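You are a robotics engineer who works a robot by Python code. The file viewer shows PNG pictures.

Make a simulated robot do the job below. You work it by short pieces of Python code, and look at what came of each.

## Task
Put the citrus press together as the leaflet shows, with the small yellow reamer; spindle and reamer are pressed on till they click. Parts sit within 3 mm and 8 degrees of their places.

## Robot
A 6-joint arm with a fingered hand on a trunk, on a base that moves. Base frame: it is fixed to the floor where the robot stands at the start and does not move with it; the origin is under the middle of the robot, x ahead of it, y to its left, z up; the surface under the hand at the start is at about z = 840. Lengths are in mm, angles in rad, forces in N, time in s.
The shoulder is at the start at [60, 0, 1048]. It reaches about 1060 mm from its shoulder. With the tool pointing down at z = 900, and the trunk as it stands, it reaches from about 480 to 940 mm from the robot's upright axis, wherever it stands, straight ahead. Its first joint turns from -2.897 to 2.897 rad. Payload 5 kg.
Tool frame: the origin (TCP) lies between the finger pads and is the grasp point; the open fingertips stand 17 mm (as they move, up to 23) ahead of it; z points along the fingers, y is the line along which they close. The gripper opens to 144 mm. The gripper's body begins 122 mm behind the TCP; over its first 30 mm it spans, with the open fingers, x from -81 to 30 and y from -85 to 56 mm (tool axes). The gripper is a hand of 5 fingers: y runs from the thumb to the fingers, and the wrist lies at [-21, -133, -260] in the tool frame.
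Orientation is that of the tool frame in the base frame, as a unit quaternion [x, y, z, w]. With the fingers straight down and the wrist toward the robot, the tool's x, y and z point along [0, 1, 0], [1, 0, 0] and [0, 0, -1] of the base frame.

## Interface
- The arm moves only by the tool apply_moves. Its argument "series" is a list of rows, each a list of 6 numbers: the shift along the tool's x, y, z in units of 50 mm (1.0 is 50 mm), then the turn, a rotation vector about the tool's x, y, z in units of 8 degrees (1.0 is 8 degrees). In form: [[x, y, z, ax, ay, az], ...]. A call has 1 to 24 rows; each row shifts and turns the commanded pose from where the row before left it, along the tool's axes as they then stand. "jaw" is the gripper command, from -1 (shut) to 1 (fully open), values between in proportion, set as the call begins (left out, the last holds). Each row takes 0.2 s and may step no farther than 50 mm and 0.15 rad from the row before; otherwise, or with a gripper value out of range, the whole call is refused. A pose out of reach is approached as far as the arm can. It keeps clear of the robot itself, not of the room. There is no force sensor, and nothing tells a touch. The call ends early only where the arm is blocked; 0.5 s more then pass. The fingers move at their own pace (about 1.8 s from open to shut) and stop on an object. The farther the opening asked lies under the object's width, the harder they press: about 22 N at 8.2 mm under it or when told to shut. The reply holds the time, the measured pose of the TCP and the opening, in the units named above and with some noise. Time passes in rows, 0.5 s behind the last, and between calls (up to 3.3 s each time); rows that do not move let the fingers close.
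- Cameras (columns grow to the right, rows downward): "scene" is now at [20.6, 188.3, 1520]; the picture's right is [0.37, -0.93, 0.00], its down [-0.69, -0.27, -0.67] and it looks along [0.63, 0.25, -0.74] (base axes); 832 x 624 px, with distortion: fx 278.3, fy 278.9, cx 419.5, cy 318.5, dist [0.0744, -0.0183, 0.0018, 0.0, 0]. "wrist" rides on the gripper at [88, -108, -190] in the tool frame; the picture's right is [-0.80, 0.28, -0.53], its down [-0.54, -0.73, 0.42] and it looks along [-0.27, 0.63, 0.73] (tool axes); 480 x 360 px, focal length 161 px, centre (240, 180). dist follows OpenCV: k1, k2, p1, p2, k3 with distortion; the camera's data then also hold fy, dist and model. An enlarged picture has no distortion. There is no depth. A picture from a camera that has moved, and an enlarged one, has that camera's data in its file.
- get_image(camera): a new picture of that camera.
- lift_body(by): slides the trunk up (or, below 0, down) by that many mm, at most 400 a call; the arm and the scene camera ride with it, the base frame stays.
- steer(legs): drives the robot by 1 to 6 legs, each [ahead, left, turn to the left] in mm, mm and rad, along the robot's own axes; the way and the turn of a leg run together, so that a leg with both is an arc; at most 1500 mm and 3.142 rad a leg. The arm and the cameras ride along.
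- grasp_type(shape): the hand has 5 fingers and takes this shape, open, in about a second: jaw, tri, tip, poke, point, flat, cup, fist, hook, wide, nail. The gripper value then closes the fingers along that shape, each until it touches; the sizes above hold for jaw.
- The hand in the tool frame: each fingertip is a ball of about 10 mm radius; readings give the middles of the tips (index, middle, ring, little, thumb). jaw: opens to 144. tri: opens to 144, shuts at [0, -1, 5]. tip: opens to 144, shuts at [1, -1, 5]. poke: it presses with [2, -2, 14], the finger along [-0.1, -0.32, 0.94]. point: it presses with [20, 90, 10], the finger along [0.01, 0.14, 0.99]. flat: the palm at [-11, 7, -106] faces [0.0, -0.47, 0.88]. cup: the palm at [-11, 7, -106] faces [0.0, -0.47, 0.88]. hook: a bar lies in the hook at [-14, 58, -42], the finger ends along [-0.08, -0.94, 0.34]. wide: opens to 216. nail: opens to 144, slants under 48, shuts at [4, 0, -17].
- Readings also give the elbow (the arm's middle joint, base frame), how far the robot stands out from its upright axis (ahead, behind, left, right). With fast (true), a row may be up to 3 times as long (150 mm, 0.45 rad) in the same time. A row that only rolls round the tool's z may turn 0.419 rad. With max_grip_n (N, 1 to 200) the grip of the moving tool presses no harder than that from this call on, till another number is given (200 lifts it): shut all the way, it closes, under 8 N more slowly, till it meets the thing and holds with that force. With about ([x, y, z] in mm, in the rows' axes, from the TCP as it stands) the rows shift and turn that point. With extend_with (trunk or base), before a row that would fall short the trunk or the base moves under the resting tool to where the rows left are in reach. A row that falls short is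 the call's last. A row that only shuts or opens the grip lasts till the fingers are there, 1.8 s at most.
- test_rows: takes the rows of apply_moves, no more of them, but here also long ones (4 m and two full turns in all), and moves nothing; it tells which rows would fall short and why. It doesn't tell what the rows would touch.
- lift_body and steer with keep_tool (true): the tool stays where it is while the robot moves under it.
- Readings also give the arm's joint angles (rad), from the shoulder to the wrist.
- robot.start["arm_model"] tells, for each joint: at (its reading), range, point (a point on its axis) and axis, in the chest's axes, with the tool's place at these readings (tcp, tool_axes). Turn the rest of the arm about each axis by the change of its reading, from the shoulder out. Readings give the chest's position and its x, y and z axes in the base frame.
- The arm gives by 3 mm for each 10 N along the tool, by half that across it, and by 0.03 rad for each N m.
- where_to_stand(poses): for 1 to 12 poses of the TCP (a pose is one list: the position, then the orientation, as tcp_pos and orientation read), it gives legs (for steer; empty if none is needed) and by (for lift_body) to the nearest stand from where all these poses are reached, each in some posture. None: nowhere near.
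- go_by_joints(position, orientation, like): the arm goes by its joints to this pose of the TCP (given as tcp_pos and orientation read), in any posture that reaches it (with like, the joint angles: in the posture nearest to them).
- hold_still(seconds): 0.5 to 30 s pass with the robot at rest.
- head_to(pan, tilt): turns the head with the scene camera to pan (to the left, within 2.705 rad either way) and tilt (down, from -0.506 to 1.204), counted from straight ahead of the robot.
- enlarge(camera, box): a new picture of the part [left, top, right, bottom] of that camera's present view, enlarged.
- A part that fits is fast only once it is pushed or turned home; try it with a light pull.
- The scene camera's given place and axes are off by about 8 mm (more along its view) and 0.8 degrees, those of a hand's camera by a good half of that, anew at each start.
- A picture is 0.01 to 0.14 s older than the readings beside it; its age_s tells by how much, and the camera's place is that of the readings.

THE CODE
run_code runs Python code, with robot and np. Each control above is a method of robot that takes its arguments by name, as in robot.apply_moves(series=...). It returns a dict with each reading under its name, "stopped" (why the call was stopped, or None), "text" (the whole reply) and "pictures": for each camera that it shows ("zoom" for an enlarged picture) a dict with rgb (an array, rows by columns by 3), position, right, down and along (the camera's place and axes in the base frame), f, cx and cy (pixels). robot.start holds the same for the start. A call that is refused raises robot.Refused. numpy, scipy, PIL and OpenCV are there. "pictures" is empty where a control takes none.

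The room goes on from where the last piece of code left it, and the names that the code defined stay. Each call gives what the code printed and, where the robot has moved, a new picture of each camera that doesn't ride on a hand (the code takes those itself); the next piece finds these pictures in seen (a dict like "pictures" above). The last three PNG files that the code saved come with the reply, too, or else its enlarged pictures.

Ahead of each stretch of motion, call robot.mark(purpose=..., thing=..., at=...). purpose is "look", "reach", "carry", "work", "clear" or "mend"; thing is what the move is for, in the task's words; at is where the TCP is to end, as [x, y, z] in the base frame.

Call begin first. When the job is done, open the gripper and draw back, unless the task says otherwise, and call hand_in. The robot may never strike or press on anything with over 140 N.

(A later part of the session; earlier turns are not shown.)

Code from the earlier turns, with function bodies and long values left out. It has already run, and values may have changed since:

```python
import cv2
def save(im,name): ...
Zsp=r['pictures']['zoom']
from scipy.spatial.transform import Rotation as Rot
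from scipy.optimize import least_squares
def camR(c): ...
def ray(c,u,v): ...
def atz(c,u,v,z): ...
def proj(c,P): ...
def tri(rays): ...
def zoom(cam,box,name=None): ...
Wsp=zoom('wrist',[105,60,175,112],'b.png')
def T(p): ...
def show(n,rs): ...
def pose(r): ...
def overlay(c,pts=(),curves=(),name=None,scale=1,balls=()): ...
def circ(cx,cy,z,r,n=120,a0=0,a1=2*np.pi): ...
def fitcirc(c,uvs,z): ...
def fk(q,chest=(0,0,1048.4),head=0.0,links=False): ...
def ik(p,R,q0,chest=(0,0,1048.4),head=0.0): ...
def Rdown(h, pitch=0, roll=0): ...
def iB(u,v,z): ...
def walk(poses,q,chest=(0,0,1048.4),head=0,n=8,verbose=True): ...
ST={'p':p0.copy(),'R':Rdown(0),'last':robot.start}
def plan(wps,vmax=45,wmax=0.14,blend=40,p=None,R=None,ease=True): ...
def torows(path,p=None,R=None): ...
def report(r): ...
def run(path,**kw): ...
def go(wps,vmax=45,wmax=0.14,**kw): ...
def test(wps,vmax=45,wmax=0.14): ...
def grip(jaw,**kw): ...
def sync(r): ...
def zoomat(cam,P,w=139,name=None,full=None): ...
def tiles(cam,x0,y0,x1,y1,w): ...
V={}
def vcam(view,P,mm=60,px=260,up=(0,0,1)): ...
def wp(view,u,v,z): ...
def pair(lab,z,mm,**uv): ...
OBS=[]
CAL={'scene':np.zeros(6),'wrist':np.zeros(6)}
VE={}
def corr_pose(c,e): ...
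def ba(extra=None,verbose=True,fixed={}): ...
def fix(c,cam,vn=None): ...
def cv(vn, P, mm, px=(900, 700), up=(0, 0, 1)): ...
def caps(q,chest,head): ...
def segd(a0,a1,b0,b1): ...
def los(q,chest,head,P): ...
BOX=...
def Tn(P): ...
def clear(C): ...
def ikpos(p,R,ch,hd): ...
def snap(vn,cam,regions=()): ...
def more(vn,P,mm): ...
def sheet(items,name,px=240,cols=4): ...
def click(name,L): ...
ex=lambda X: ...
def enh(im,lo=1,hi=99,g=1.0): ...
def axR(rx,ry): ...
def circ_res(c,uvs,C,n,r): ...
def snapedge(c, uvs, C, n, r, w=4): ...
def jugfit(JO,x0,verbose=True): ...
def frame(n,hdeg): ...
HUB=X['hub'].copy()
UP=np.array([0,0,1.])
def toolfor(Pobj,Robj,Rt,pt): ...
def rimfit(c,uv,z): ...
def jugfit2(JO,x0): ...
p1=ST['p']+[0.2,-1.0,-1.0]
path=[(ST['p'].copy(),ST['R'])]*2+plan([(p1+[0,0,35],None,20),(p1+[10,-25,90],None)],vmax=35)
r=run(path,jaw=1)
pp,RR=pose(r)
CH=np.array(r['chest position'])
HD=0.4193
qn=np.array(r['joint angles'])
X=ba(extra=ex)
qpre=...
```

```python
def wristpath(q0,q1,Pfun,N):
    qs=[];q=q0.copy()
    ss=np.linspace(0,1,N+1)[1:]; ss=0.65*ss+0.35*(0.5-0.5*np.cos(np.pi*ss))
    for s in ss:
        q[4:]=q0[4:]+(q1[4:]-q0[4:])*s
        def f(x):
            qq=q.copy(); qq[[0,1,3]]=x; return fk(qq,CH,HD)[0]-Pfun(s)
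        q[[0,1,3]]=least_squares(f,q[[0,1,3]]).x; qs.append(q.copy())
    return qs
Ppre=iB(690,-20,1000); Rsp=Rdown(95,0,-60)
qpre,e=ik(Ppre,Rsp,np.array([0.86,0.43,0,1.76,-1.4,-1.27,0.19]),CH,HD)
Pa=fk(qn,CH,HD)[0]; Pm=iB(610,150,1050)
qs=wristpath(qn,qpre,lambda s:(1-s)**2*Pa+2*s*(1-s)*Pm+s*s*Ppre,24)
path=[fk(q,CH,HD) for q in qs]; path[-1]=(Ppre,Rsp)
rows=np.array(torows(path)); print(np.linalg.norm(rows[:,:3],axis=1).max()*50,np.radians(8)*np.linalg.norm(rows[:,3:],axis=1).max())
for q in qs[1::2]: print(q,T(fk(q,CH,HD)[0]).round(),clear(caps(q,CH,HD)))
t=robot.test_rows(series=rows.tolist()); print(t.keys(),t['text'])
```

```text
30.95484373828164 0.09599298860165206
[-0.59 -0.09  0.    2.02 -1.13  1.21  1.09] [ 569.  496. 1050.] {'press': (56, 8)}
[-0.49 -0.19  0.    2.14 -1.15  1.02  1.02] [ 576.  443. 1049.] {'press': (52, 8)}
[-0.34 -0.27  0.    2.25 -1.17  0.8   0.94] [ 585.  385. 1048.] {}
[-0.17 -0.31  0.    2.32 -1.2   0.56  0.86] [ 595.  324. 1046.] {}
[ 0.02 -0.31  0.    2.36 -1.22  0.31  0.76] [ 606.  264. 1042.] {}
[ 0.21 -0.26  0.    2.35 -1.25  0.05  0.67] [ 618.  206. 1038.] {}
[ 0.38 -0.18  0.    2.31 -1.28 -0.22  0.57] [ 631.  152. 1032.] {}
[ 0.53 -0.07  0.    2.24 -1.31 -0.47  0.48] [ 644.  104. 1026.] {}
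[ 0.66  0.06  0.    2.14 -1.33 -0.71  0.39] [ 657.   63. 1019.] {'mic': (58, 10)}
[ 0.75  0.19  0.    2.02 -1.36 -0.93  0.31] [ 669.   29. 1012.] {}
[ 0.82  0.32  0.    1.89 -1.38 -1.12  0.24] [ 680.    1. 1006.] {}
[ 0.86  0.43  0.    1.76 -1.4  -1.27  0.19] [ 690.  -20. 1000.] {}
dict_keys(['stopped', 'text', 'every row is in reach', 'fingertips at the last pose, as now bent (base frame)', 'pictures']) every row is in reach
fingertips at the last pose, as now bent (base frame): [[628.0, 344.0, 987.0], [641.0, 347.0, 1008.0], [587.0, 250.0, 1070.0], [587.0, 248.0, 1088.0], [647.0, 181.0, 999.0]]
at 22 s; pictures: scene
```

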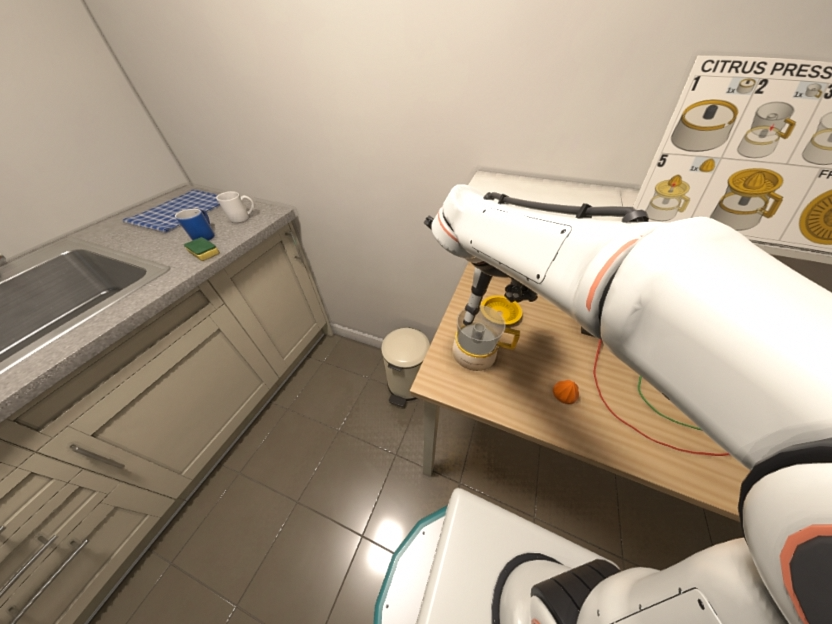

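```python
qs=wristpath(qn,qpre,lambda s:(1-s)**2*Pa+2*s*(1-s)*Pm+s*s*Ppre,19)
path=[fk(q,CH,HD) for q in qs]; path[-1]=(Ppre,Rsp)
t=robot.test_rows(series=torows(path))['text']; print(t)
assert t.startswith('every row')
robot.mark(purpose='reach',thing='spindle',at=Ppre.round().tolist())
r=robot.grasp_type(shape='tip'); print(r['fingertips'])
r=run(path,jaw=-0.5); print(r['fingertips'])
pp,RR=pose(r); SP=X['sp'].copy()
snap('W8','wrist',[(SP+[0,0,-10],140),(pp,120),(X['mic'],60),(X['U'],130)]); snap('S8','scene',[(SP+[0,0,-20],130),(pp-RR[:,2]*90,380),(HUB+[0,0,10],160)])
save(cv2.resize(V['W8']['full']['rgb'],None,fx=2,fy=2,interpolation=cv2.INTER_CUBIC),'a.png')
save(enh(cv('W8',SP+[0,0,-10],140,(800,700))['rgb']),'b.png'); save(enh(cv('S8',pp-RR[:,2]*70,450,(1000,800))['rgb']),'c.png')
```

```text
every row is in reach
fingertips at the last pose, as now bent (base frame): [[628.0, 344.0, 987.0], [642.0, 346.0, 1008.0], [587.0, 249.0, 1070.0], [588.0, 247.0, 1088.0], [647.0, 181.0, 999.0]]
[[1.6, 81.2, 3.4], [-12.2, -3.9, -65.2], [-35.2, -10.3, -79.0], [-51.0, -12.0, -88.4], [-0.6, -83.3, 2.9]]
t 27.5 tcp [636.9 262.6 999.7] dp [-1.22 -0.66 -0.3 ] drot(deg,world) [ 0.12  0.1  -0.17] open 37.2 stopped None
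   q [0.862, 0.424, 0.0, 1.763, -1.393, -1.274, 0.185] chest [-106.9, 318.8, 1048.8]
[[0.5, 27.0, 6.2], [-12.6, -4.5, -65.5], [-35.6, -10.7, -78.0], [-53.2, -12.1, -88.0], [-0.3, -30.4, 3.9]]
at 28 s; pictures: scene, a.png, b.png, c.png
```

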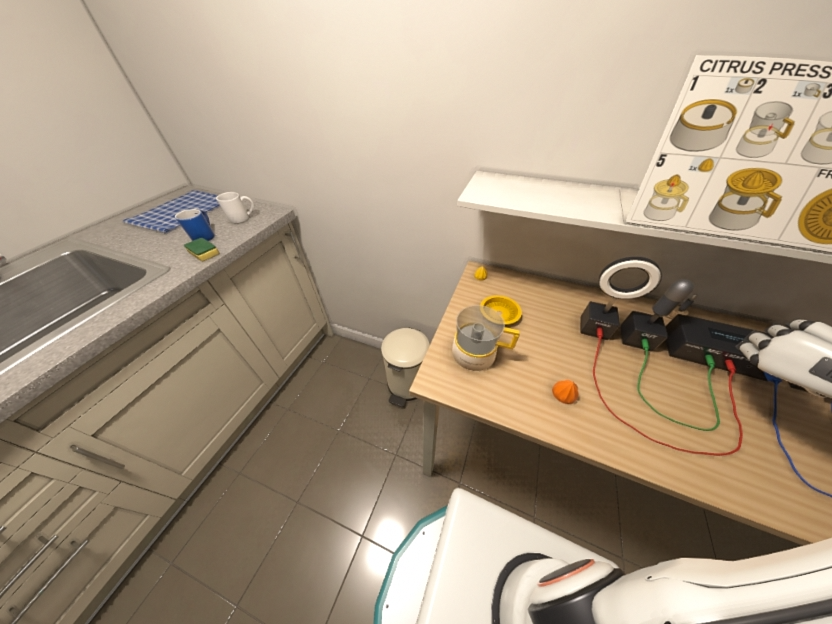

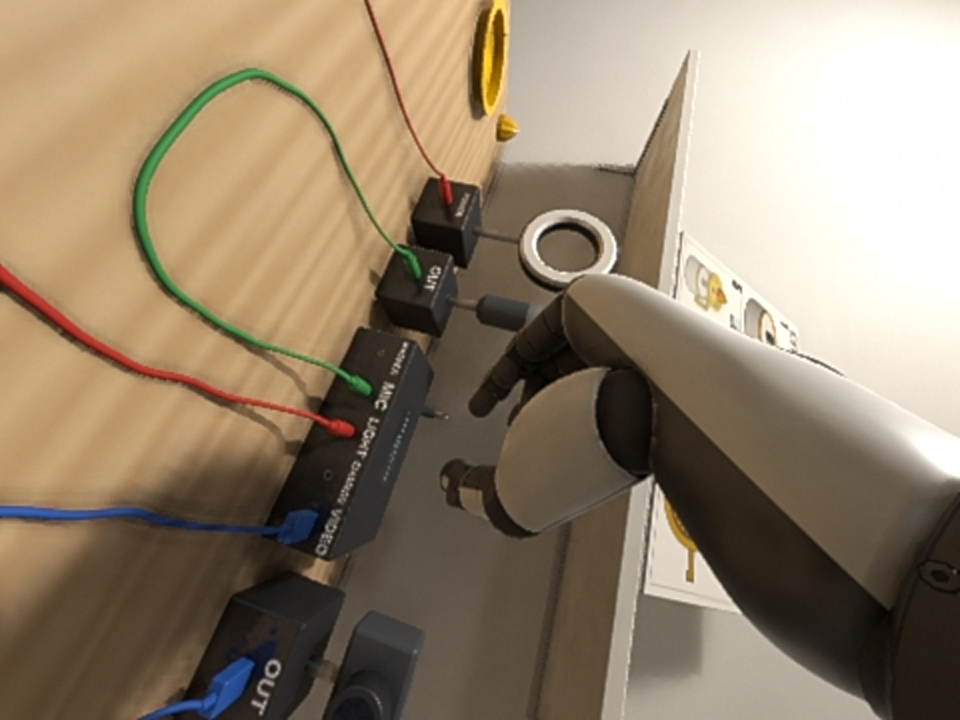

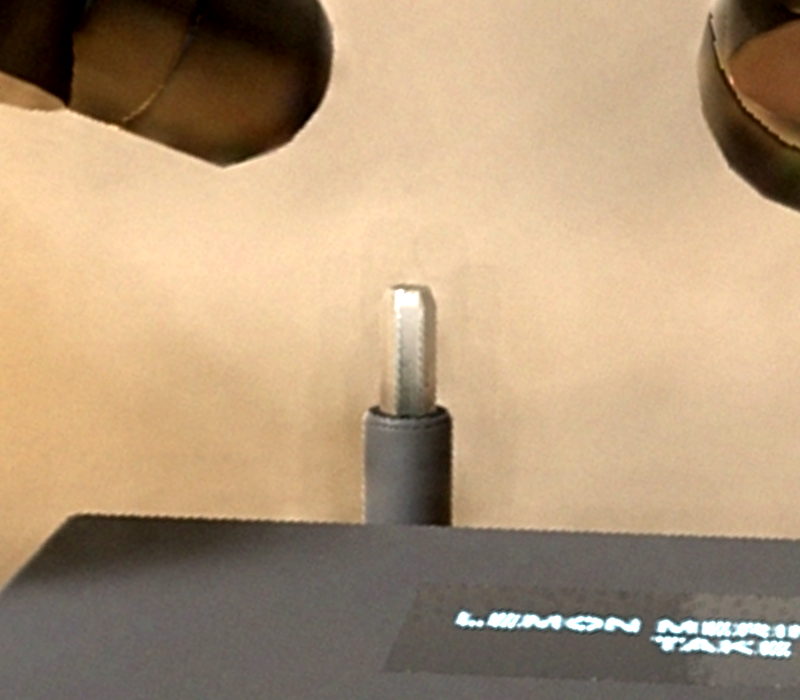

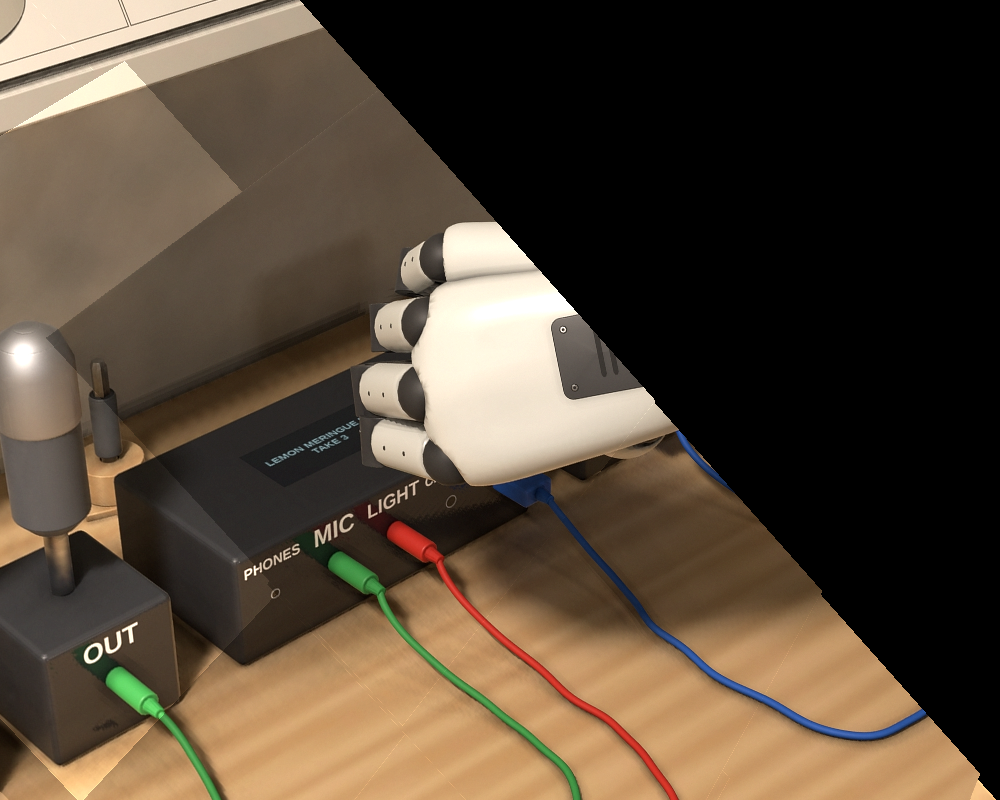

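```python
swBL=iB(869,64,904)
sheet([('sp',v,SP+[0,0,-12],50) for v in ('S0','W0','S8','W8')]+[('sw',v,swBL,50) for v in ('S0','W0','S8','W8')]+[('U','W8',X['U'],110),('P','W8',X['P'],70),('str','S8',X['str'],50),('hub','S8',X['hub'],50)],'a.png')
```

```text
at 28 s; pictures: a.png
```

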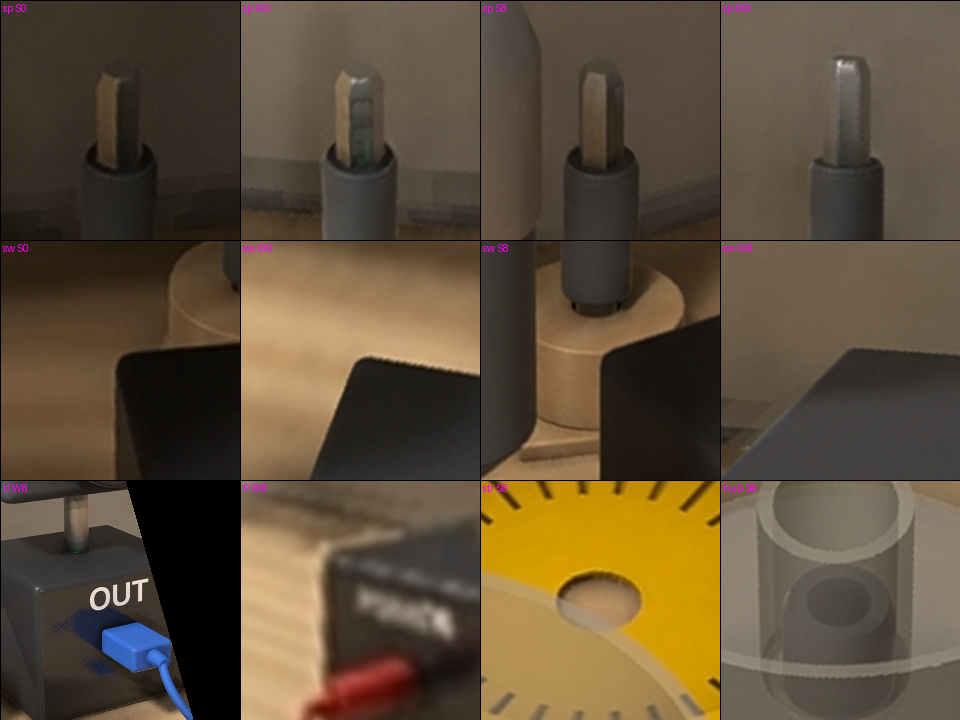

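```python
OBS[:]=[o for o in OBS if o[0]!='sp']
click('a.png',[('sp',119,67),('sp',361,67),('sp',602,65),('sp',849,57),('sps',119,158),('sps',360,157),('sps',601,161),('sps',846,161),('sw',118,355),('sw',359,358),('sw',603,353),('sw',849,350),('U',119,595),('camTL',36,588),('str',599,600),('hub',840,601)])
X=ba(extra=ex,verbose=False); print(CAL)
for k in ('sp','sps','sw','hub','str','yel','mic','shFLb'): print(k,X[k],T(X[k]))
SP=X['sp'].copy()
# hand model in the tip shape, a little less padded
HANDC=[((-21,-133,-260),(-21,-76,-184),38),((5,-60,-170),(5,32,-108),25),((-55,-60,-170),(-58,25,-112),24),((0,-50,-130),(0,-50,-70),25),((0,-50,-70),(0,-28,4),13),((8,35,-105),(3,58,-55),14),((3,58,-55),(0,28,5),12),((88,-108,-190),(88,-108,-190),22),((80,-112,-200),(0,-110,-225),12),((-12,50,-70),(-60,40,-80),14)]
G=np.array([*(0.5*(X['sp']+X['sps']))[:2],X['sp'][2]-10.5]); Pg=G-Rsp@np.array([0,0,5.0]); print('grasp tcp',Pg,T(Pg))
wps=[(iB(860,0,960),None),(Pg+[0,0,27],None,25)]
q=np.array(r['joint angles'])
for p_,R_ in plan(wps,vmax=40):
    q,e=ik(p_,R_,q,CH,HD); print(T(p_).round(),round(e,1),clear(caps(q,CH,HD)))
test(wps,vmax=40)
```

```text
{'scene': array([-2.54, -2.7 ,  7.48, -2.84, 12.83,  5.07]), 'wrist': array([ 3.67, -4.3 ,  2.44,  1.68,  2.6 , -0.87])}
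sp [854.34 405.85 930.61] [945.58  21.97 930.61]
sps [853.12 405.68 908.4 ] [944.4   22.31 908.4 ]
sw [767.48 412.76 907.23] [869.1   63.72 907.23]
hub [284.62 748.32 924.83] [565.16 567.08 924.83]
str [471.81 789.91 842.74] [753.03 528.68 842.74]
yel [581.68 953.43 883.21] [920.06 633.15 883.21]
mic [ 671.45  454.46 1057.8 ] [ 798.44  140.97 1057.8 ]
shFLb [ 433.88  980.6  1152.58] [ 796.21  718.26 1152.58]
grasp tcp [849.41 405.39 922.61] [940.9   23.56 922.61]
[701. -19. 997.] 0.0 {}
[732. -15. 990.] 0.0 {}
[768. -11. 982.] 0.0 {'mic': (56, 9)}
[804.  -7. 973.] 0.0 {'switch': (53, 8), 'mic': (41, 9)}
[840.  -2. 965.] 0.0 {'shelf': (56, 6), 'switch': (44, 8), 'mic': (37, 9)}
[870.   3. 959.] 0.0 {'shelf': (52, 6), 'switch': (38, 8), 'mic': (30, 5)}
[893.  10. 956.] 0.0 {'shelf': (47, 6), 'switch': (38, 8), 'mic': (23, 5)}
[915.  16. 953.] 0.0 {'shelf': (43, 6), 'wall': (59, 10), 'switch': (46, 8), 'mic': (19, 5)}
[934.  22. 950.] 0.0 {'shelf': (44, 3), 'wall': (40, 10), 'switch': (53, 8), 'mic': (24, 5)}
[941.  24. 950.] 0.0 {'shelf': (41, 3), 'wall': (33, 10), 'switch': (54, 7), 'mic': (27, 5)}
10 rows
every row is in reach
fingertips at the last pose, as now bent (base frame): [[851.0, 433.0, 947.0], [798.0, 396.0, 993.0], [799.0, 392.0, 1019.0], [799.0, 390.0, 1039.0], [855.0, 376.0, 948.0]]
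at 28 s; pictures: scene
```

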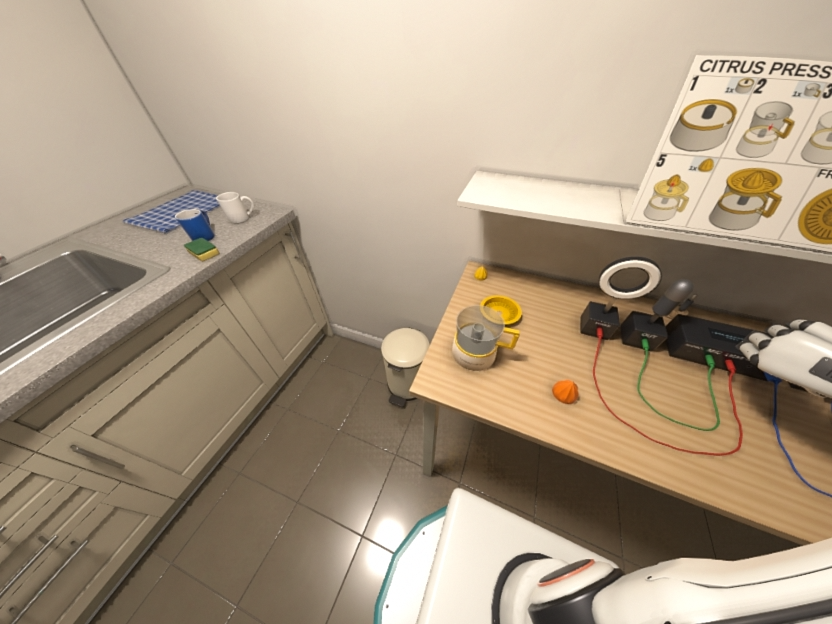

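```python
wps=[(iB(875,-8,960),None),(Pg+[0,0,26],None,25)]
robot.mark(purpose='reach',thing='spindle',at=Pg.round().tolist())
r=go(wps,vmax=40); print(r['fingertips'])
pp,RR=pose(r)
snap('W9','wrist',[(SP+[0,0,0],130)]); snap('S9','scene',[(SP+[0,0,20],130),(pp-RR[:,2]*110,330)])
tips=np.array(r['fingertips'])@RR.T+pp
A=cv('W9',SP+[0,0,5],110,(900,700)); A['rgb']=enh(A['rgb']); overlay(A,[X['sp'],X['sps'],tips[0],tips[4]],balls=[(tips[0],10),(tips[4],10)],name='a.png')
B=cv('S9',pp-RR[:,2]*70,400,(1000,800)); B['rgb']=enh(B['rgb']); overlay(B,[X['sp'],X['sps']],balls=[(tips[0],10),(tips[4],10)],name='b.png')
save(cv2.resize(V['W9']['full']['rgb'],None,fx=2,fy=2,interpolation=cv2.INTER_CUBIC),'c.png')
```

```text
t 29.9 tcp [849.  406.2 947.3] dp [-0.41  0.81 -1.31] drot(deg,world) [-0.03 -0.06 -0.12] open 37.2 stopped None
   q [0.546, 0.949, 0.0, 1.025, -1.511, -0.99, 0.412] chest [-106.2, 320.2, 1048.4]
[[0.5, 27.0, 6.2], [-12.6, -4.5, -65.5], [-35.6, -10.7, -78.0], [-53.2, -12.1, -88.0], [-0.3, -30.4, 3.9]]
at 30 s; pictures: scene, a.png, b.png, c.png
```

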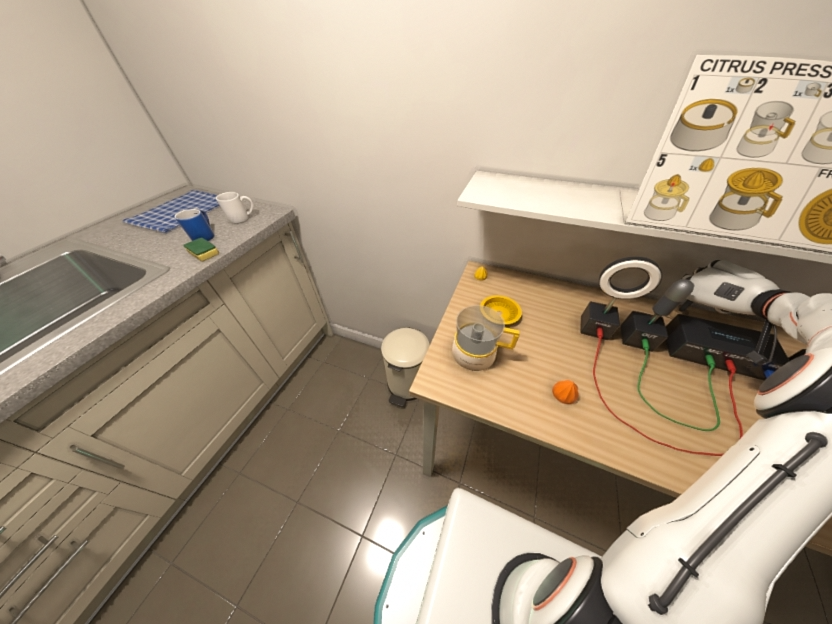

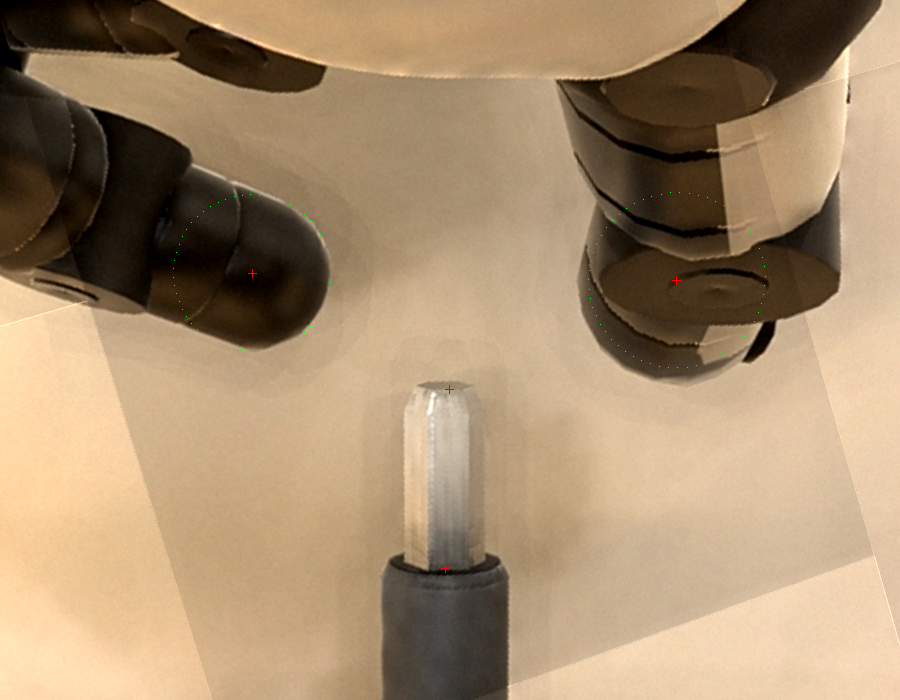

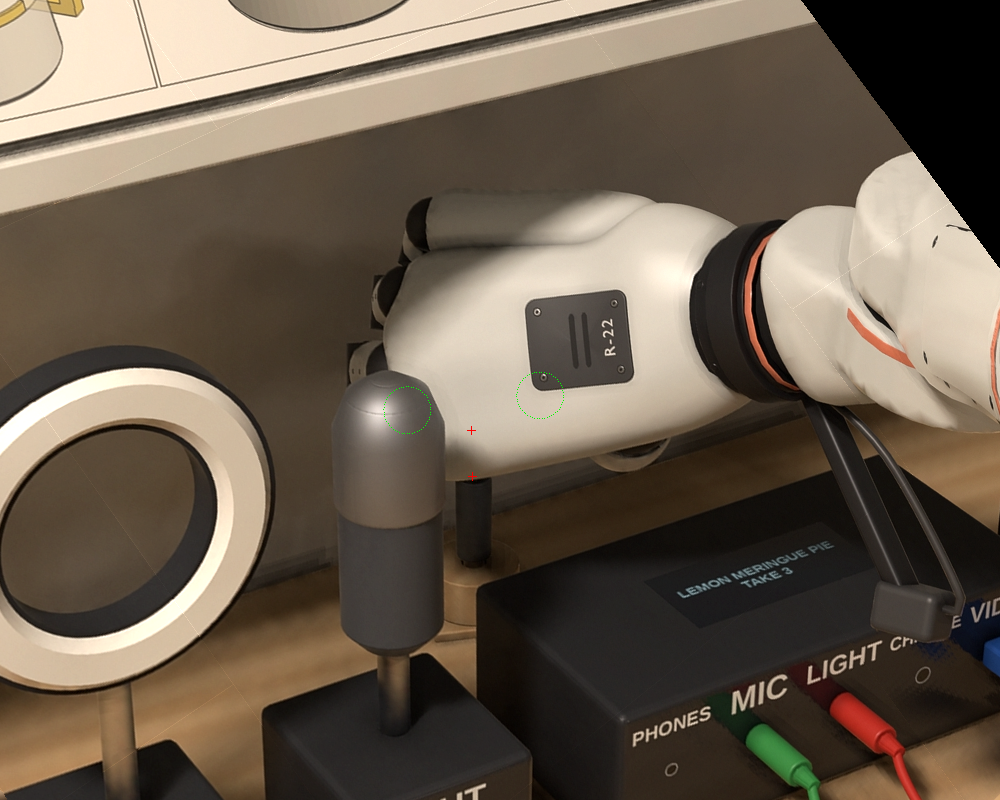

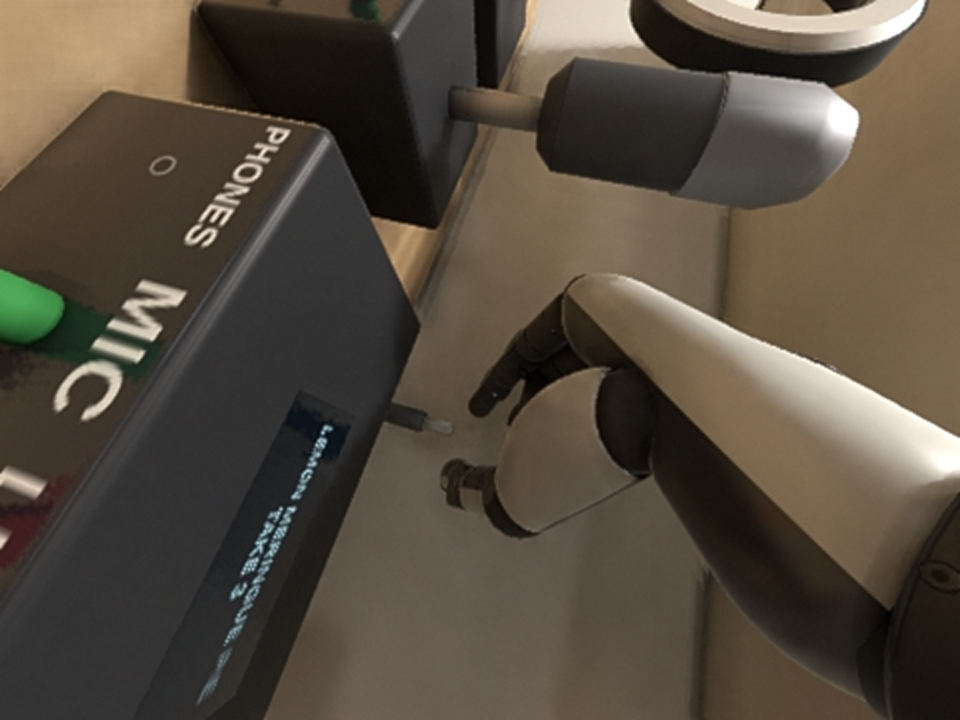

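```python
for lab,uv in (('sp',(444,386)),('sps',(445,565))):
    OBS.append((lab,'W9',camR(fix(V['W9']['full'],'wrist','W9'))@ray(A,*uv)[1]))
X=ba(extra=ex,verbose=False); print(CAL,VE['W9'])
for k in ('sp','sps'): print(k,X[k],T(X[k]))
G=np.array([*(0.5*(X['sp']+X['sps']))[:2],X['sp'][2]-11.3]); Pg=G-Rsp@np.array([0.4,-1,5.3]); print('grasp tcp',Pg)
Pc=Pg-np.array([-0.4,0.5,0.0])
r=go([(Pc,None,9)])
pp,RR=pose(r); print('spindle in tool',RR.T@(G-pp))
r=grip(-1,max_grip_n=200)
pp,RR=pose(r)
snap('W10','wrist',[(SP+[0,0,-10],110)])
tips=np.array(r['fingertips'])@RR.T+pp
A=cv('W10',SP+[0,0,-12],90,(900,700)); A['rgb']=enh(A['rgb']); overlay(A,[X['sp'],X['sps'],tips[0],tips[4]],balls=[(tips[0],10),(tips[4],10)],name='a.png')
```

```text
{'scene': array([-2.56, -2.7 ,  7.34, -2.94, 12.87,  5.15]), 'wrist': array([ 3.65, -4.29,  2.31,  1.49,  2.45, -0.73])} [-0.12  0.07 -0.03  0.16  0.24 -0.08]
sp [853.92 405.97 931.02] [945.25  22.25 931.02]
sps [852.97 405.66 908.73] [944.26  22.36 908.73]
grasp tcp [848.99 406.43 922.71]
t 31.8 tcp [847.1 407.3 923.5] dp [-2.29  1.37  0.79] drot(deg,world) [ 0.01 -0.06  0.03] open 37.2 stopped None
   q [0.545, 0.976, 0.0, 1.04, -1.475, -0.981, 0.351] chest [-106.2, 320.2, 1048.4]
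spindle in tool [ 0.19 -2.03  7.25]
t 33.9 tcp [847.1 407.3 923.2] dp [-2.29  1.37  0.49] drot(deg,world) [ 0.16  0.05 -0.01] open 6.9 stopped None
   q [0.545, 0.976, 0.0, 1.04, -1.475, -0.981, 0.351] chest [-106.2, 320.2, 1048.4]
   tips [[2.2, 10.0, 5.7], [-12.0, -6.2, -74.9], [-35.6, -9.3, -84.3], [-51.4, -9.8, -93.8], [-0.3, -14.0, 4.5]]
at 34 s; pictures: scene, a.png
```

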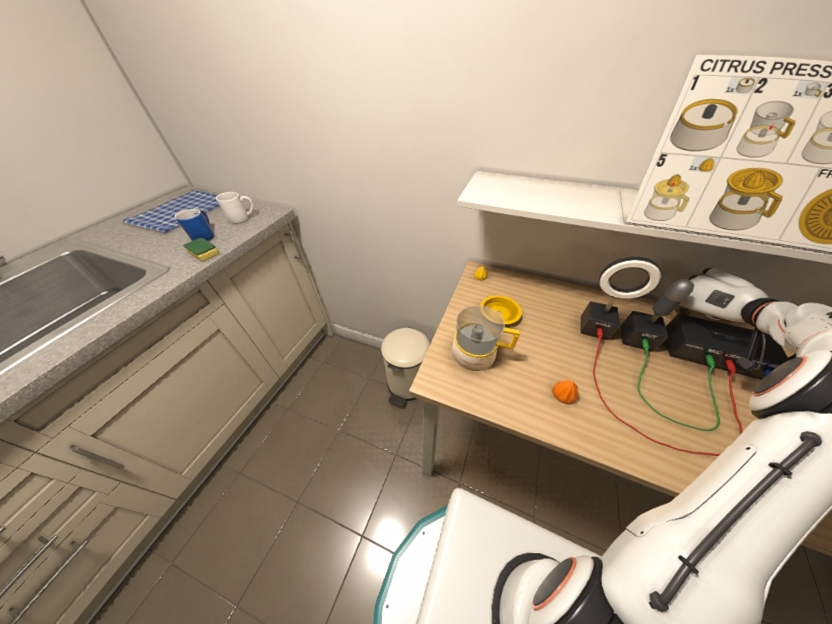

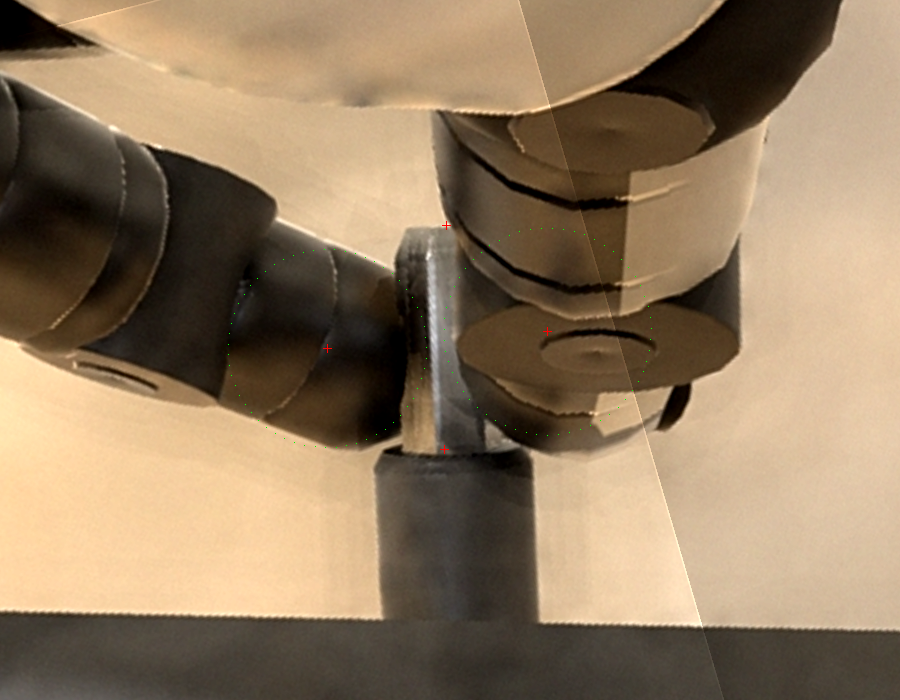

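```python
BOX['switch']=((765,-165,840),(870,66,908)); BOX['holder']=((922,0,840),(968,45,864))
del BOX['table']
qn=np.array(ST['last']['joint angles'])
Tc=T(ST['p'])
wout=[(ST['p']+[0,0,34],None,12),(iB(893,2,1004),None,22),(iB(820,-8,1008),None,35),(iB(700,-8,1025),None)]
q=qn.copy()
for p_,R_ in plan(wout):
    q,e=ik(p_,R_,q,CH,HD); g=p_+R_@[0.5,-2,7]
    print(T(p_).round(),round(e,1),clear(caps(q,CH,HD)),'SP',clear([(g,g+[0,0,-74],5)]))
for h in (120,130,140,150,160):
    s=''
    qq=np.array([-0.2,-0.1,0,2.3,-1.5,-0.9,0.3])
    for z in (1075,1045,1010,984):
        qq,e=ik(np.array([HUB[0],HUB[1],z]),Rdown(h,0,-60),qq,CH,HD)
        s+=' | %d e%.0f los hub %d pin %d mid %d'%(z,e,los(qq,CH,HD,[HUB[0],HUB[1],925]),los(qq,CH,HD,[HUB[0],HUB[1],z-80]),los(qq,CH,HD,[HUB[0],HUB[1],z-40]))
    print(h,qq,s)
```

```text
[941.  24. 926.] 0.0 {'wall': (33, 10), 'switch': (28, 7), 'micbase': (51, 5), 'mic': (26, 5), 'holder': (47, 8)} SP {'wall': (49, 0), 'holder': (-5, 0)}
[941.  24. 936.] 0.0 {'shelf': (54, 3), 'wall': (33, 10), 'switch': (38, 7), 'mic': (26, 5), 'holder': (57, 8)} SP {'wall': (49, 0), 'holder': (-5, 0)}
[941.  24. 948.] 0.0 {'shelf': (43, 3), 'wall': (33, 10), 'switch': (49, 7), 'mic': (26, 5)} SP {'wall': (49, 0), 'holder': (0, 0)}
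[936.  22. 960.] 0.0 {'shelf': (35, 3), 'wall': (38, 10), 'switch': (59, 8), 'mic': (25, 5)} SP {'wall': (53, 0), 'holder': (13, 0)}
[924.  16. 974.] 0.0 {'shelf': (21, 6), 'wall': (50, 10), 'mic': (22, 5)} SP {'switch': (53, 0), 'holder': (26, 0)}
[910.  10. 988.] 0.0 {'shelf': (12, 6), 'mic': (24, 5)} SP {'switch': (39, 0), 'holder': (41, 0)}
[ 892.    3. 1000.] 0.0 {'shelf': (6, 6), 'mic': (30, 5)} SP {'switch': (25, 0), 'holder': (58, 0)}
[ 865.   -2. 1006.] 0.0 {'shelf': (9, 6), 'mic': (35, 5)} SP {'switch': (14, 0)}
[ 831.   -6. 1008.] 0.0 {'shelf': (19, 6), 'mic': (41, 9)} SP {'switch': (16, 0)}
[ 792.   -8. 1012.] 0.0 {'shelf': (41, 13), 'mic': (44, 9)} SP {'switch': (21, 0)}
[ 750.   -8. 1018.] 0.0 {} SP {'switch': (28, 0)}
[ 713.   -8. 1023.] 0.0 {} SP {'switch': (54, 0)}
[ 700.   -8. 1025.] 0.0 {} SP {}
120 [-0.28 -0.19  0.    2.57 -0.85 -0.68 -0.35]  | 1075 e0 los hub 24 pin -8 mid -19 | 1045 e0 los hub 6 pin -13 mid -14 | 1010 e0 los hub -15 pin -18 mid -9 | 984 e1 los hub -17 pin -20 mid -8
130 [-0.15 -0.12  0.    2.51 -1.09 -0.92 -0.18]  | 1075 e0 los hub 28 pin -6 mid -20 | 1045 e0 los hub 8 pin -11 mid -16 | 1010 e0 los hub -13 pin -16 mid -11 | 984 e0 los hub -17 pin -19 mid -8
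140 [-0.05 -0.03  0.    2.42 -1.24 -1.13 -0.08]  | 1075 e0 los hub 29 pin -5 mid -18 | 1045 e0 los hub 9 pin -10 mid -14 | 1010 e0 los hub -12 pin -14 mid -11 | 984 e0 los hub -17 pin -17 mid -8
150 [ 0.    0.06  0.    2.3  -1.35 -1.33 -0.01]  | 1075 e0 los hub 34 pin 4 mid -9 | 1045 e0 los hub 17 pin 0 mid -5 | 1010 e0 los hub 0 pin -3 mid -2 | 984 e0 los hub -10 pin -5 mid 0
160 [ 0.04  0.17  0.    2.18 -1.42 -1.52  0.05]  | 1075 e0 los hub 42 pin 6 mid -9 | 1045 e0 los hub 23 pin 1 mid -5 | 1010 e0 los hub 0 pin -1 mid -9 | 984 e0 los hub -11 pin -4 mid -9
at 34 s; pictures: none, as the robot has not moved
```

```python
robot.mark(purpose='carry',thing='spindle',at=(ST['p']+[0,0,36]).round().tolist())
r=go([(ST['p']+[0,0,36],None,10)]); print(r['fingertips'])
pp,RR=pose(r)
snap('W11','wrist',[(pp+[4,0,-30],120)]); snap('S11','scene',[(SP+[0,0,-30],150)])
tips=np.array(r['fingertips'])@RR.T+pp
A=cv('W11',pp+[5,0,-30],130,(800,800)); A['rgb']=enh(A['rgb']); overlay(A,[tips[0],tips[4]],balls=[(tips[0],10),(tips[4],10)],name='a.png')
B=cv('S11',SP+[0,0,-35],150,(800,700)); save(enh(B['rgb']),'b.png')
```

```text
t 35.6 tcp [848.4 406.3 958.8] dp [-0.99  0.37  0.09] drot(deg,world) [ 0.07 -0.06 -0.07] open 6.8 stopped None
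   q [0.545, 0.932, 0.0, 1.025, -1.522, -0.995, 0.431] chest [-106.2, 320.2, 1048.4]
[[2.2, 10.0, 5.7], [-11.7, -2.8, -84.5], [-35.9, -5.8, -93.4], [-52.0, -6.9, -100.4], [0.4, -14.6, 3.7]]
at 36 s; pictures: scene, a.png, b.png
```

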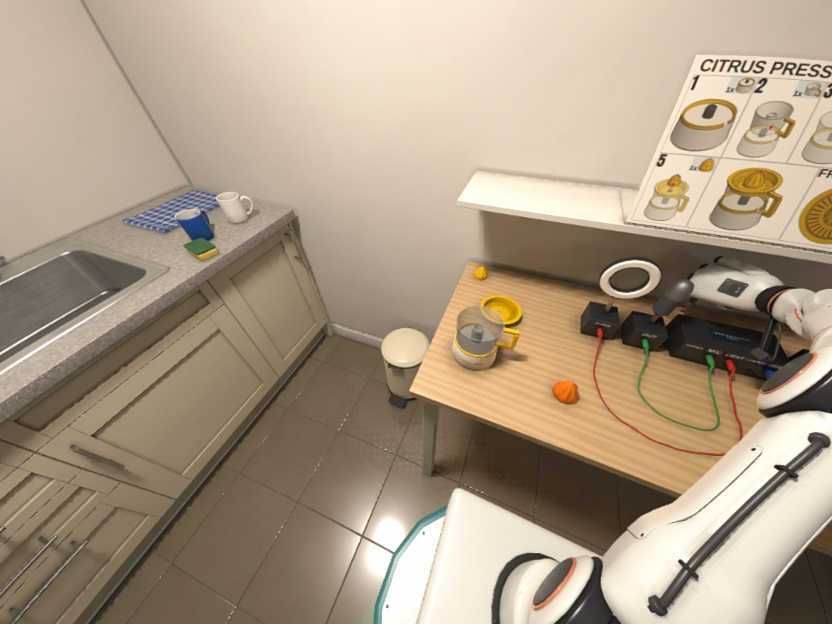

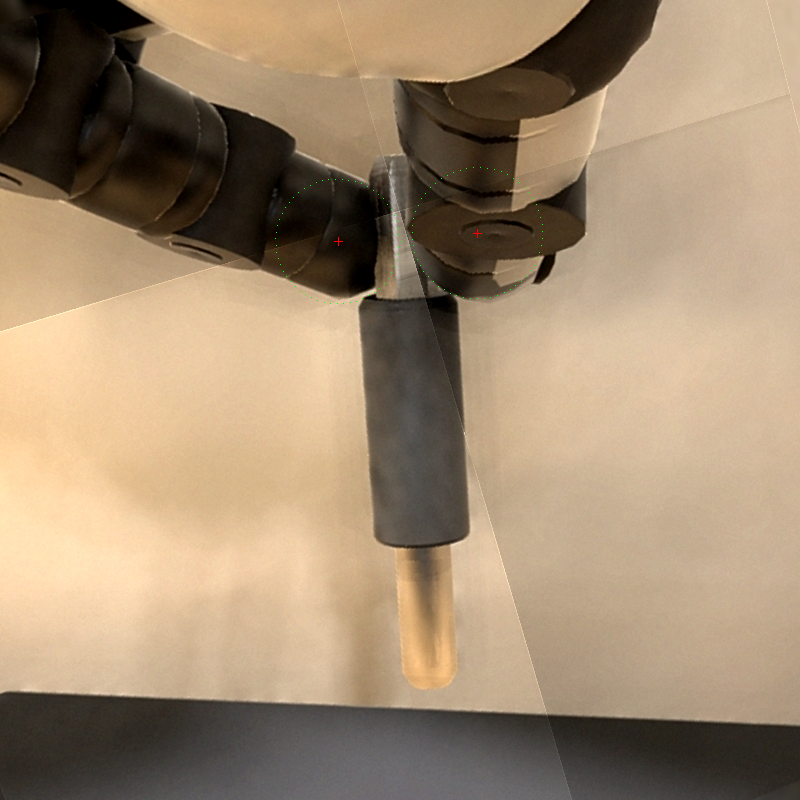

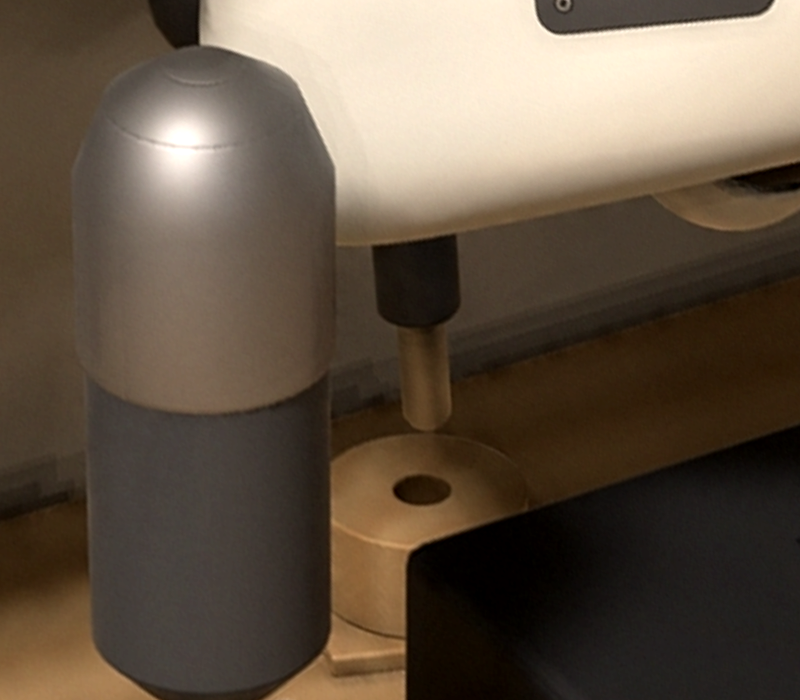

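```python
def plane(c,uv0,uv1):
    o,d0=ray(c,*uv0); _,d1=ray(c,*uv1); n=np.cross(d0,d1); return o,n/np.linalg.norm(n)
tipP,e=tri([ray(A,429.5,688),ray(B,428,423)]); b0,e2=tri([ray(A,422,543),ray(B,419.5,310)]); print(tipP,e,b0,e2)
o1,n1=plane(A,(408,305),(429,670)); o2,n2=plane(B,(415,248),(427,410)); ax=np.cross(n1,n2); ax/=np.linalg.norm(ax); ax*=np.sign(ax[2]); print('axis',np.round(ax,3).tolist())
gp=0.5*(tips[0]+tips[4]); ax2=(gp-tipP)/np.linalg.norm(gp-tipP); print('via pinch',np.round(ax2,3).tolist(),np.linalg.norm(gp-tipP))
tip_t=RR.T@(tipP-pp); ax_t=RR.T@ax; print(tip_t,ax_t)
def upright(R,a_t):
    a=R@a_t; v=np.cross(a,UP); return Rot.from_rotvec(v/np.linalg.norm(v)*np.arcsin(np.linalg.norm(v))).as_matrix()@R
Rins=upright(Rdown(152,0,-60),ax_t); HUB=X['hub'].copy()
Phov=np.array([HUB[0],HUB[1],966])-Rins@tip_t; print(Phov)
R70=Rdown(95,0,-70)
wout=[(iB(893,2,1001),R70,22),(iB(820,-10,1003),None,35),(iB(690,-5,1015),Rdown(100,0,-66)),(iB(600,300,1070),Rdown(128,0,-60)),(Phov+[0,0,28],Rins),(Phov,None,16)]
q=np.array(ST['last']['joint angles']); path=plan(wout,vmax=46)
for p_,R_ in path:
    q,e=ik(p_,R_,q,CH,HD); g=p_+R_@tip_t
    print(T(p_).round(),q,round(e,1),clear(caps(q,CH,HD)),'SP',clear([(g+R_@ax_t*4,g+R_@ax_t*60,5)]))
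print(len(path),robot.test_rows(series=torows(path)[:24])['text'])
```

```text
[853.4  400.52 879.8 ] [np.float64(0.14779549254459387), np.float64(0.14779549254462176)] [853.4  402.14 904.87] [np.float64(0.24280997927777812), np.float64(0.24280997927797984)]
axis [-0.004, 0.065, 0.998]
via pinch [-0.018, 0.05, 0.999] 75.63778633634752
[66.22 -6.27 43.31] [-0.87  0.07 -0.5 ]
[ 281.51  744.72 1045.23]
[936.  22. 963.] [ 0.55  0.93  0.    1.04 -1.5  -1.    0.4 ] 0.0 {'shelf': (34, 6), 'wall': (38, 10), 'mic': (24, 5)} SP {'wall': (54, 0), 'holder': (18, 0)}
[923.  16. 974.] [ 0.57  0.88  0.    1.13 -1.42 -1.01  0.29] 0.0 {'shelf': (30, 6), 'wall': (51, 10), 'mic': (20, 5)} SP {'switch': (54, 0), 'holder': (30, 0)}
[908.   9. 988.] [ 0.6   0.83  0.    1.21 -1.33 -1.03  0.18] 0.0 {'shelf': (30, 6), 'mic': (22, 5)} SP {'switch': (44, 0), 'holder': (44, 0)}
[889.   2. 998.] [ 0.62  0.77  0.    1.3  -1.26 -1.07  0.09] 0.0 {'shelf': (29, 6), 'mic': (28, 5)} SP {'switch': (31, 0), 'holder': (59, 0)}
[ 860.   -3. 1002.] [ 0.66  0.71  0.    1.4  -1.23 -1.11  0.04] 0.0 {'shelf': (33, 6), 'mic': (34, 5)} SP {'switch': (16, 0)}
[ 825.   -8. 1003.] [ 0.7   0.65  0.    1.51 -1.21 -1.16  0.01] 0.0 {'shelf': (46, 6), 'mic': (42, 9)} SP {'switch': (17, 0)}
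[ 784.   -9. 1006.] [ 0.75  0.58  0.    1.6  -1.23 -1.22  0.02] 0.0 {'mic': (49, 9)} SP {'switch': (19, 0)}
[ 740.   -7. 1010.] [ 0.81  0.51  0.    1.69 -1.27 -1.3   0.05] 0.0 {} SP {'switch': (26, 0)}
[ 700.    1. 1015.] [ 0.86  0.44  0.    1.77 -1.3  -1.38  0.08] 0.0 {} SP {'switch': (58, 0)}
[ 679.   32. 1022.] [ 0.86  0.37  0.    1.84 -1.33 -1.43  0.1 ] 0.0 {} SP {}
[ 667.   74. 1029.] [ 0.83  0.3   0.    1.91 -1.35 -1.46  0.12] 0.0 {} SP {}
[ 654.  116. 1037.] [ 0.8   0.24  0.    1.97 -1.37 -1.49  0.15] 0.0 {} SP {}
[ 642.  159. 1045.] [ 0.76  0.17  0.    2.02 -1.39 -1.52  0.17] 0.0 {} SP {}
[ 629.  201. 1052.] [ 0.71  0.11  0.    2.07 -1.41 -1.55  0.21] 0.0 {} SP {}
[ 617.  243. 1060.] [ 0.66  0.04  0.    2.12 -1.42 -1.57  0.24] 0.0 {} SP {}
[ 605.  285. 1067.] [ 0.6  -0.01  0.    2.15 -1.43 -1.58  0.28] 0.0 {} SP {}
[ 596.  328. 1070.] [ 0.53 -0.05  0.    2.18 -1.43 -1.59  0.3 ] 0.0 {} SP {}
[ 589.  372. 1071.] [ 0.45 -0.07  0.    2.21 -1.43 -1.58  0.3 ] 0.0 {} SP {}
[ 583.  417. 1071.] [ 0.36 -0.08  0.    2.22 -1.42 -1.57  0.31] 0.0 {} SP {'press': (54, 0)}
[ 576.  461. 1072.] [ 0.27 -0.08  0.    2.23 -1.41 -1.55  0.31] 0.0 {} SP {'press': (18, 0)}
[ 570.  505. 1072.] [ 0.17 -0.08  0.    2.22 -1.39 -1.53  0.31] 0.0 {} SP {'press': (17, 0)}
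[ 564.  546. 1072.] [ 0.08 -0.06  0.    2.21 -1.38 -1.51  0.3 ] 0.0 {} SP {'press': (16, 0)}
[ 561.  564. 1063.] [ 0.04 -0.03  0.    2.21 -1.37 -1.5   0.28] 0.0 {} SP {'press': (7, 0)}
[ 561.  565. 1050.] [ 0.04 -0.01  0.    2.22 -1.36 -1.49  0.24] 0.0 {'press': (58, 8)} SP {'press': (-5, 0)}
[ 561.  565. 1045.] [ 0.04 -0.    0.    2.23 -1.36 -1.48  0.22] 0.0 {'press': (53, 8)} SP {'press': (-5, 0)}
25 every row is in reach
fingertips at the last pose, as now bent (base frame): [[273.0, 753.0, 1046.0], [255.0, 683.0, 1101.0], [261.0, 685.0, 1126.0], [264.0, 685.0, 1144.0], [294.0, 742.0, 1047.0]]
at 36 s; pictures: scene
```

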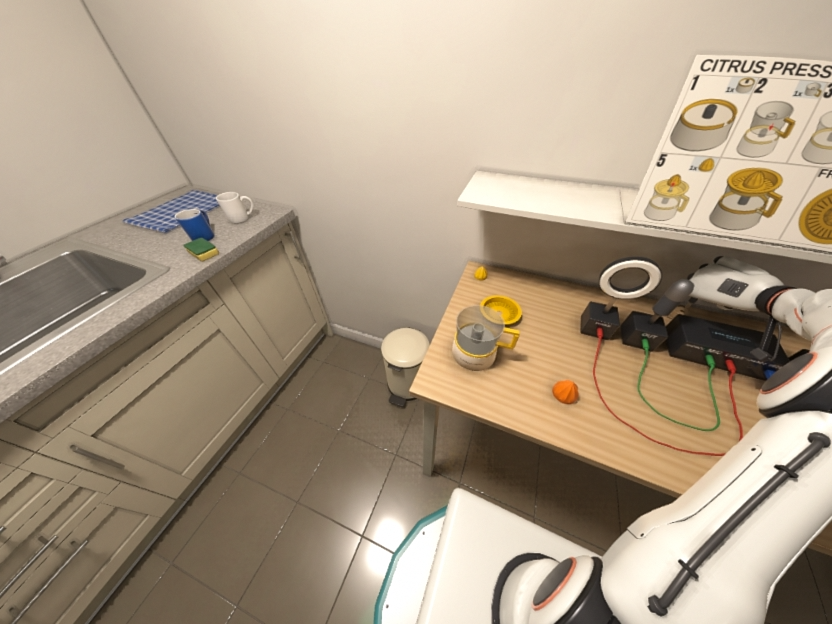

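```python
wout[-1]=(Phov,None,19)
path=plan(wout,vmax=48); print(len(path), np.linalg.norm(np.array(torows(path))[:,:3],axis=1).max())
robot.mark(purpose='carry',thing='spindle',at=Phov.round().tolist())
r=run(path); print(r['fingertips'])
pp,RR=pose(r); tp=pp+RR@tip_t
snap('W12','wrist',[(tp+[0,0,10],170)]); snap('S12','scene',[(tp+[0,0,10],170)])
A=cv('W12',tp+[0,0,10],110,(650,950)); B=cv('S12',tp+[0,0,10],110,(650,950))
save(enh(A['rgb']),'a.png'); save(enh(B['rgb']),'b.png')
```

```text
24 0.9317928895345835
t 41.5 tcp [ 279.9  745.3 1045.4] dp [-1.61  0.58  0.17] drot(deg,world) [-0.13 -0.01  0.05] open 6.4 stopped None
   q [0.035, -0.009, 0.0, 2.229, -1.365, -1.484, 0.227] chest [-107.0, 320.6, 1047.1]
[[1.6, 11.1, 4.9], [-11.7, -2.8, -84.5], [-35.9, -5.8, -93.4], [-52.0, -6.9, -100.4], [-0.4, -13.4, 2.8]]
at 42 s; pictures: scene, a.png, b.png
```

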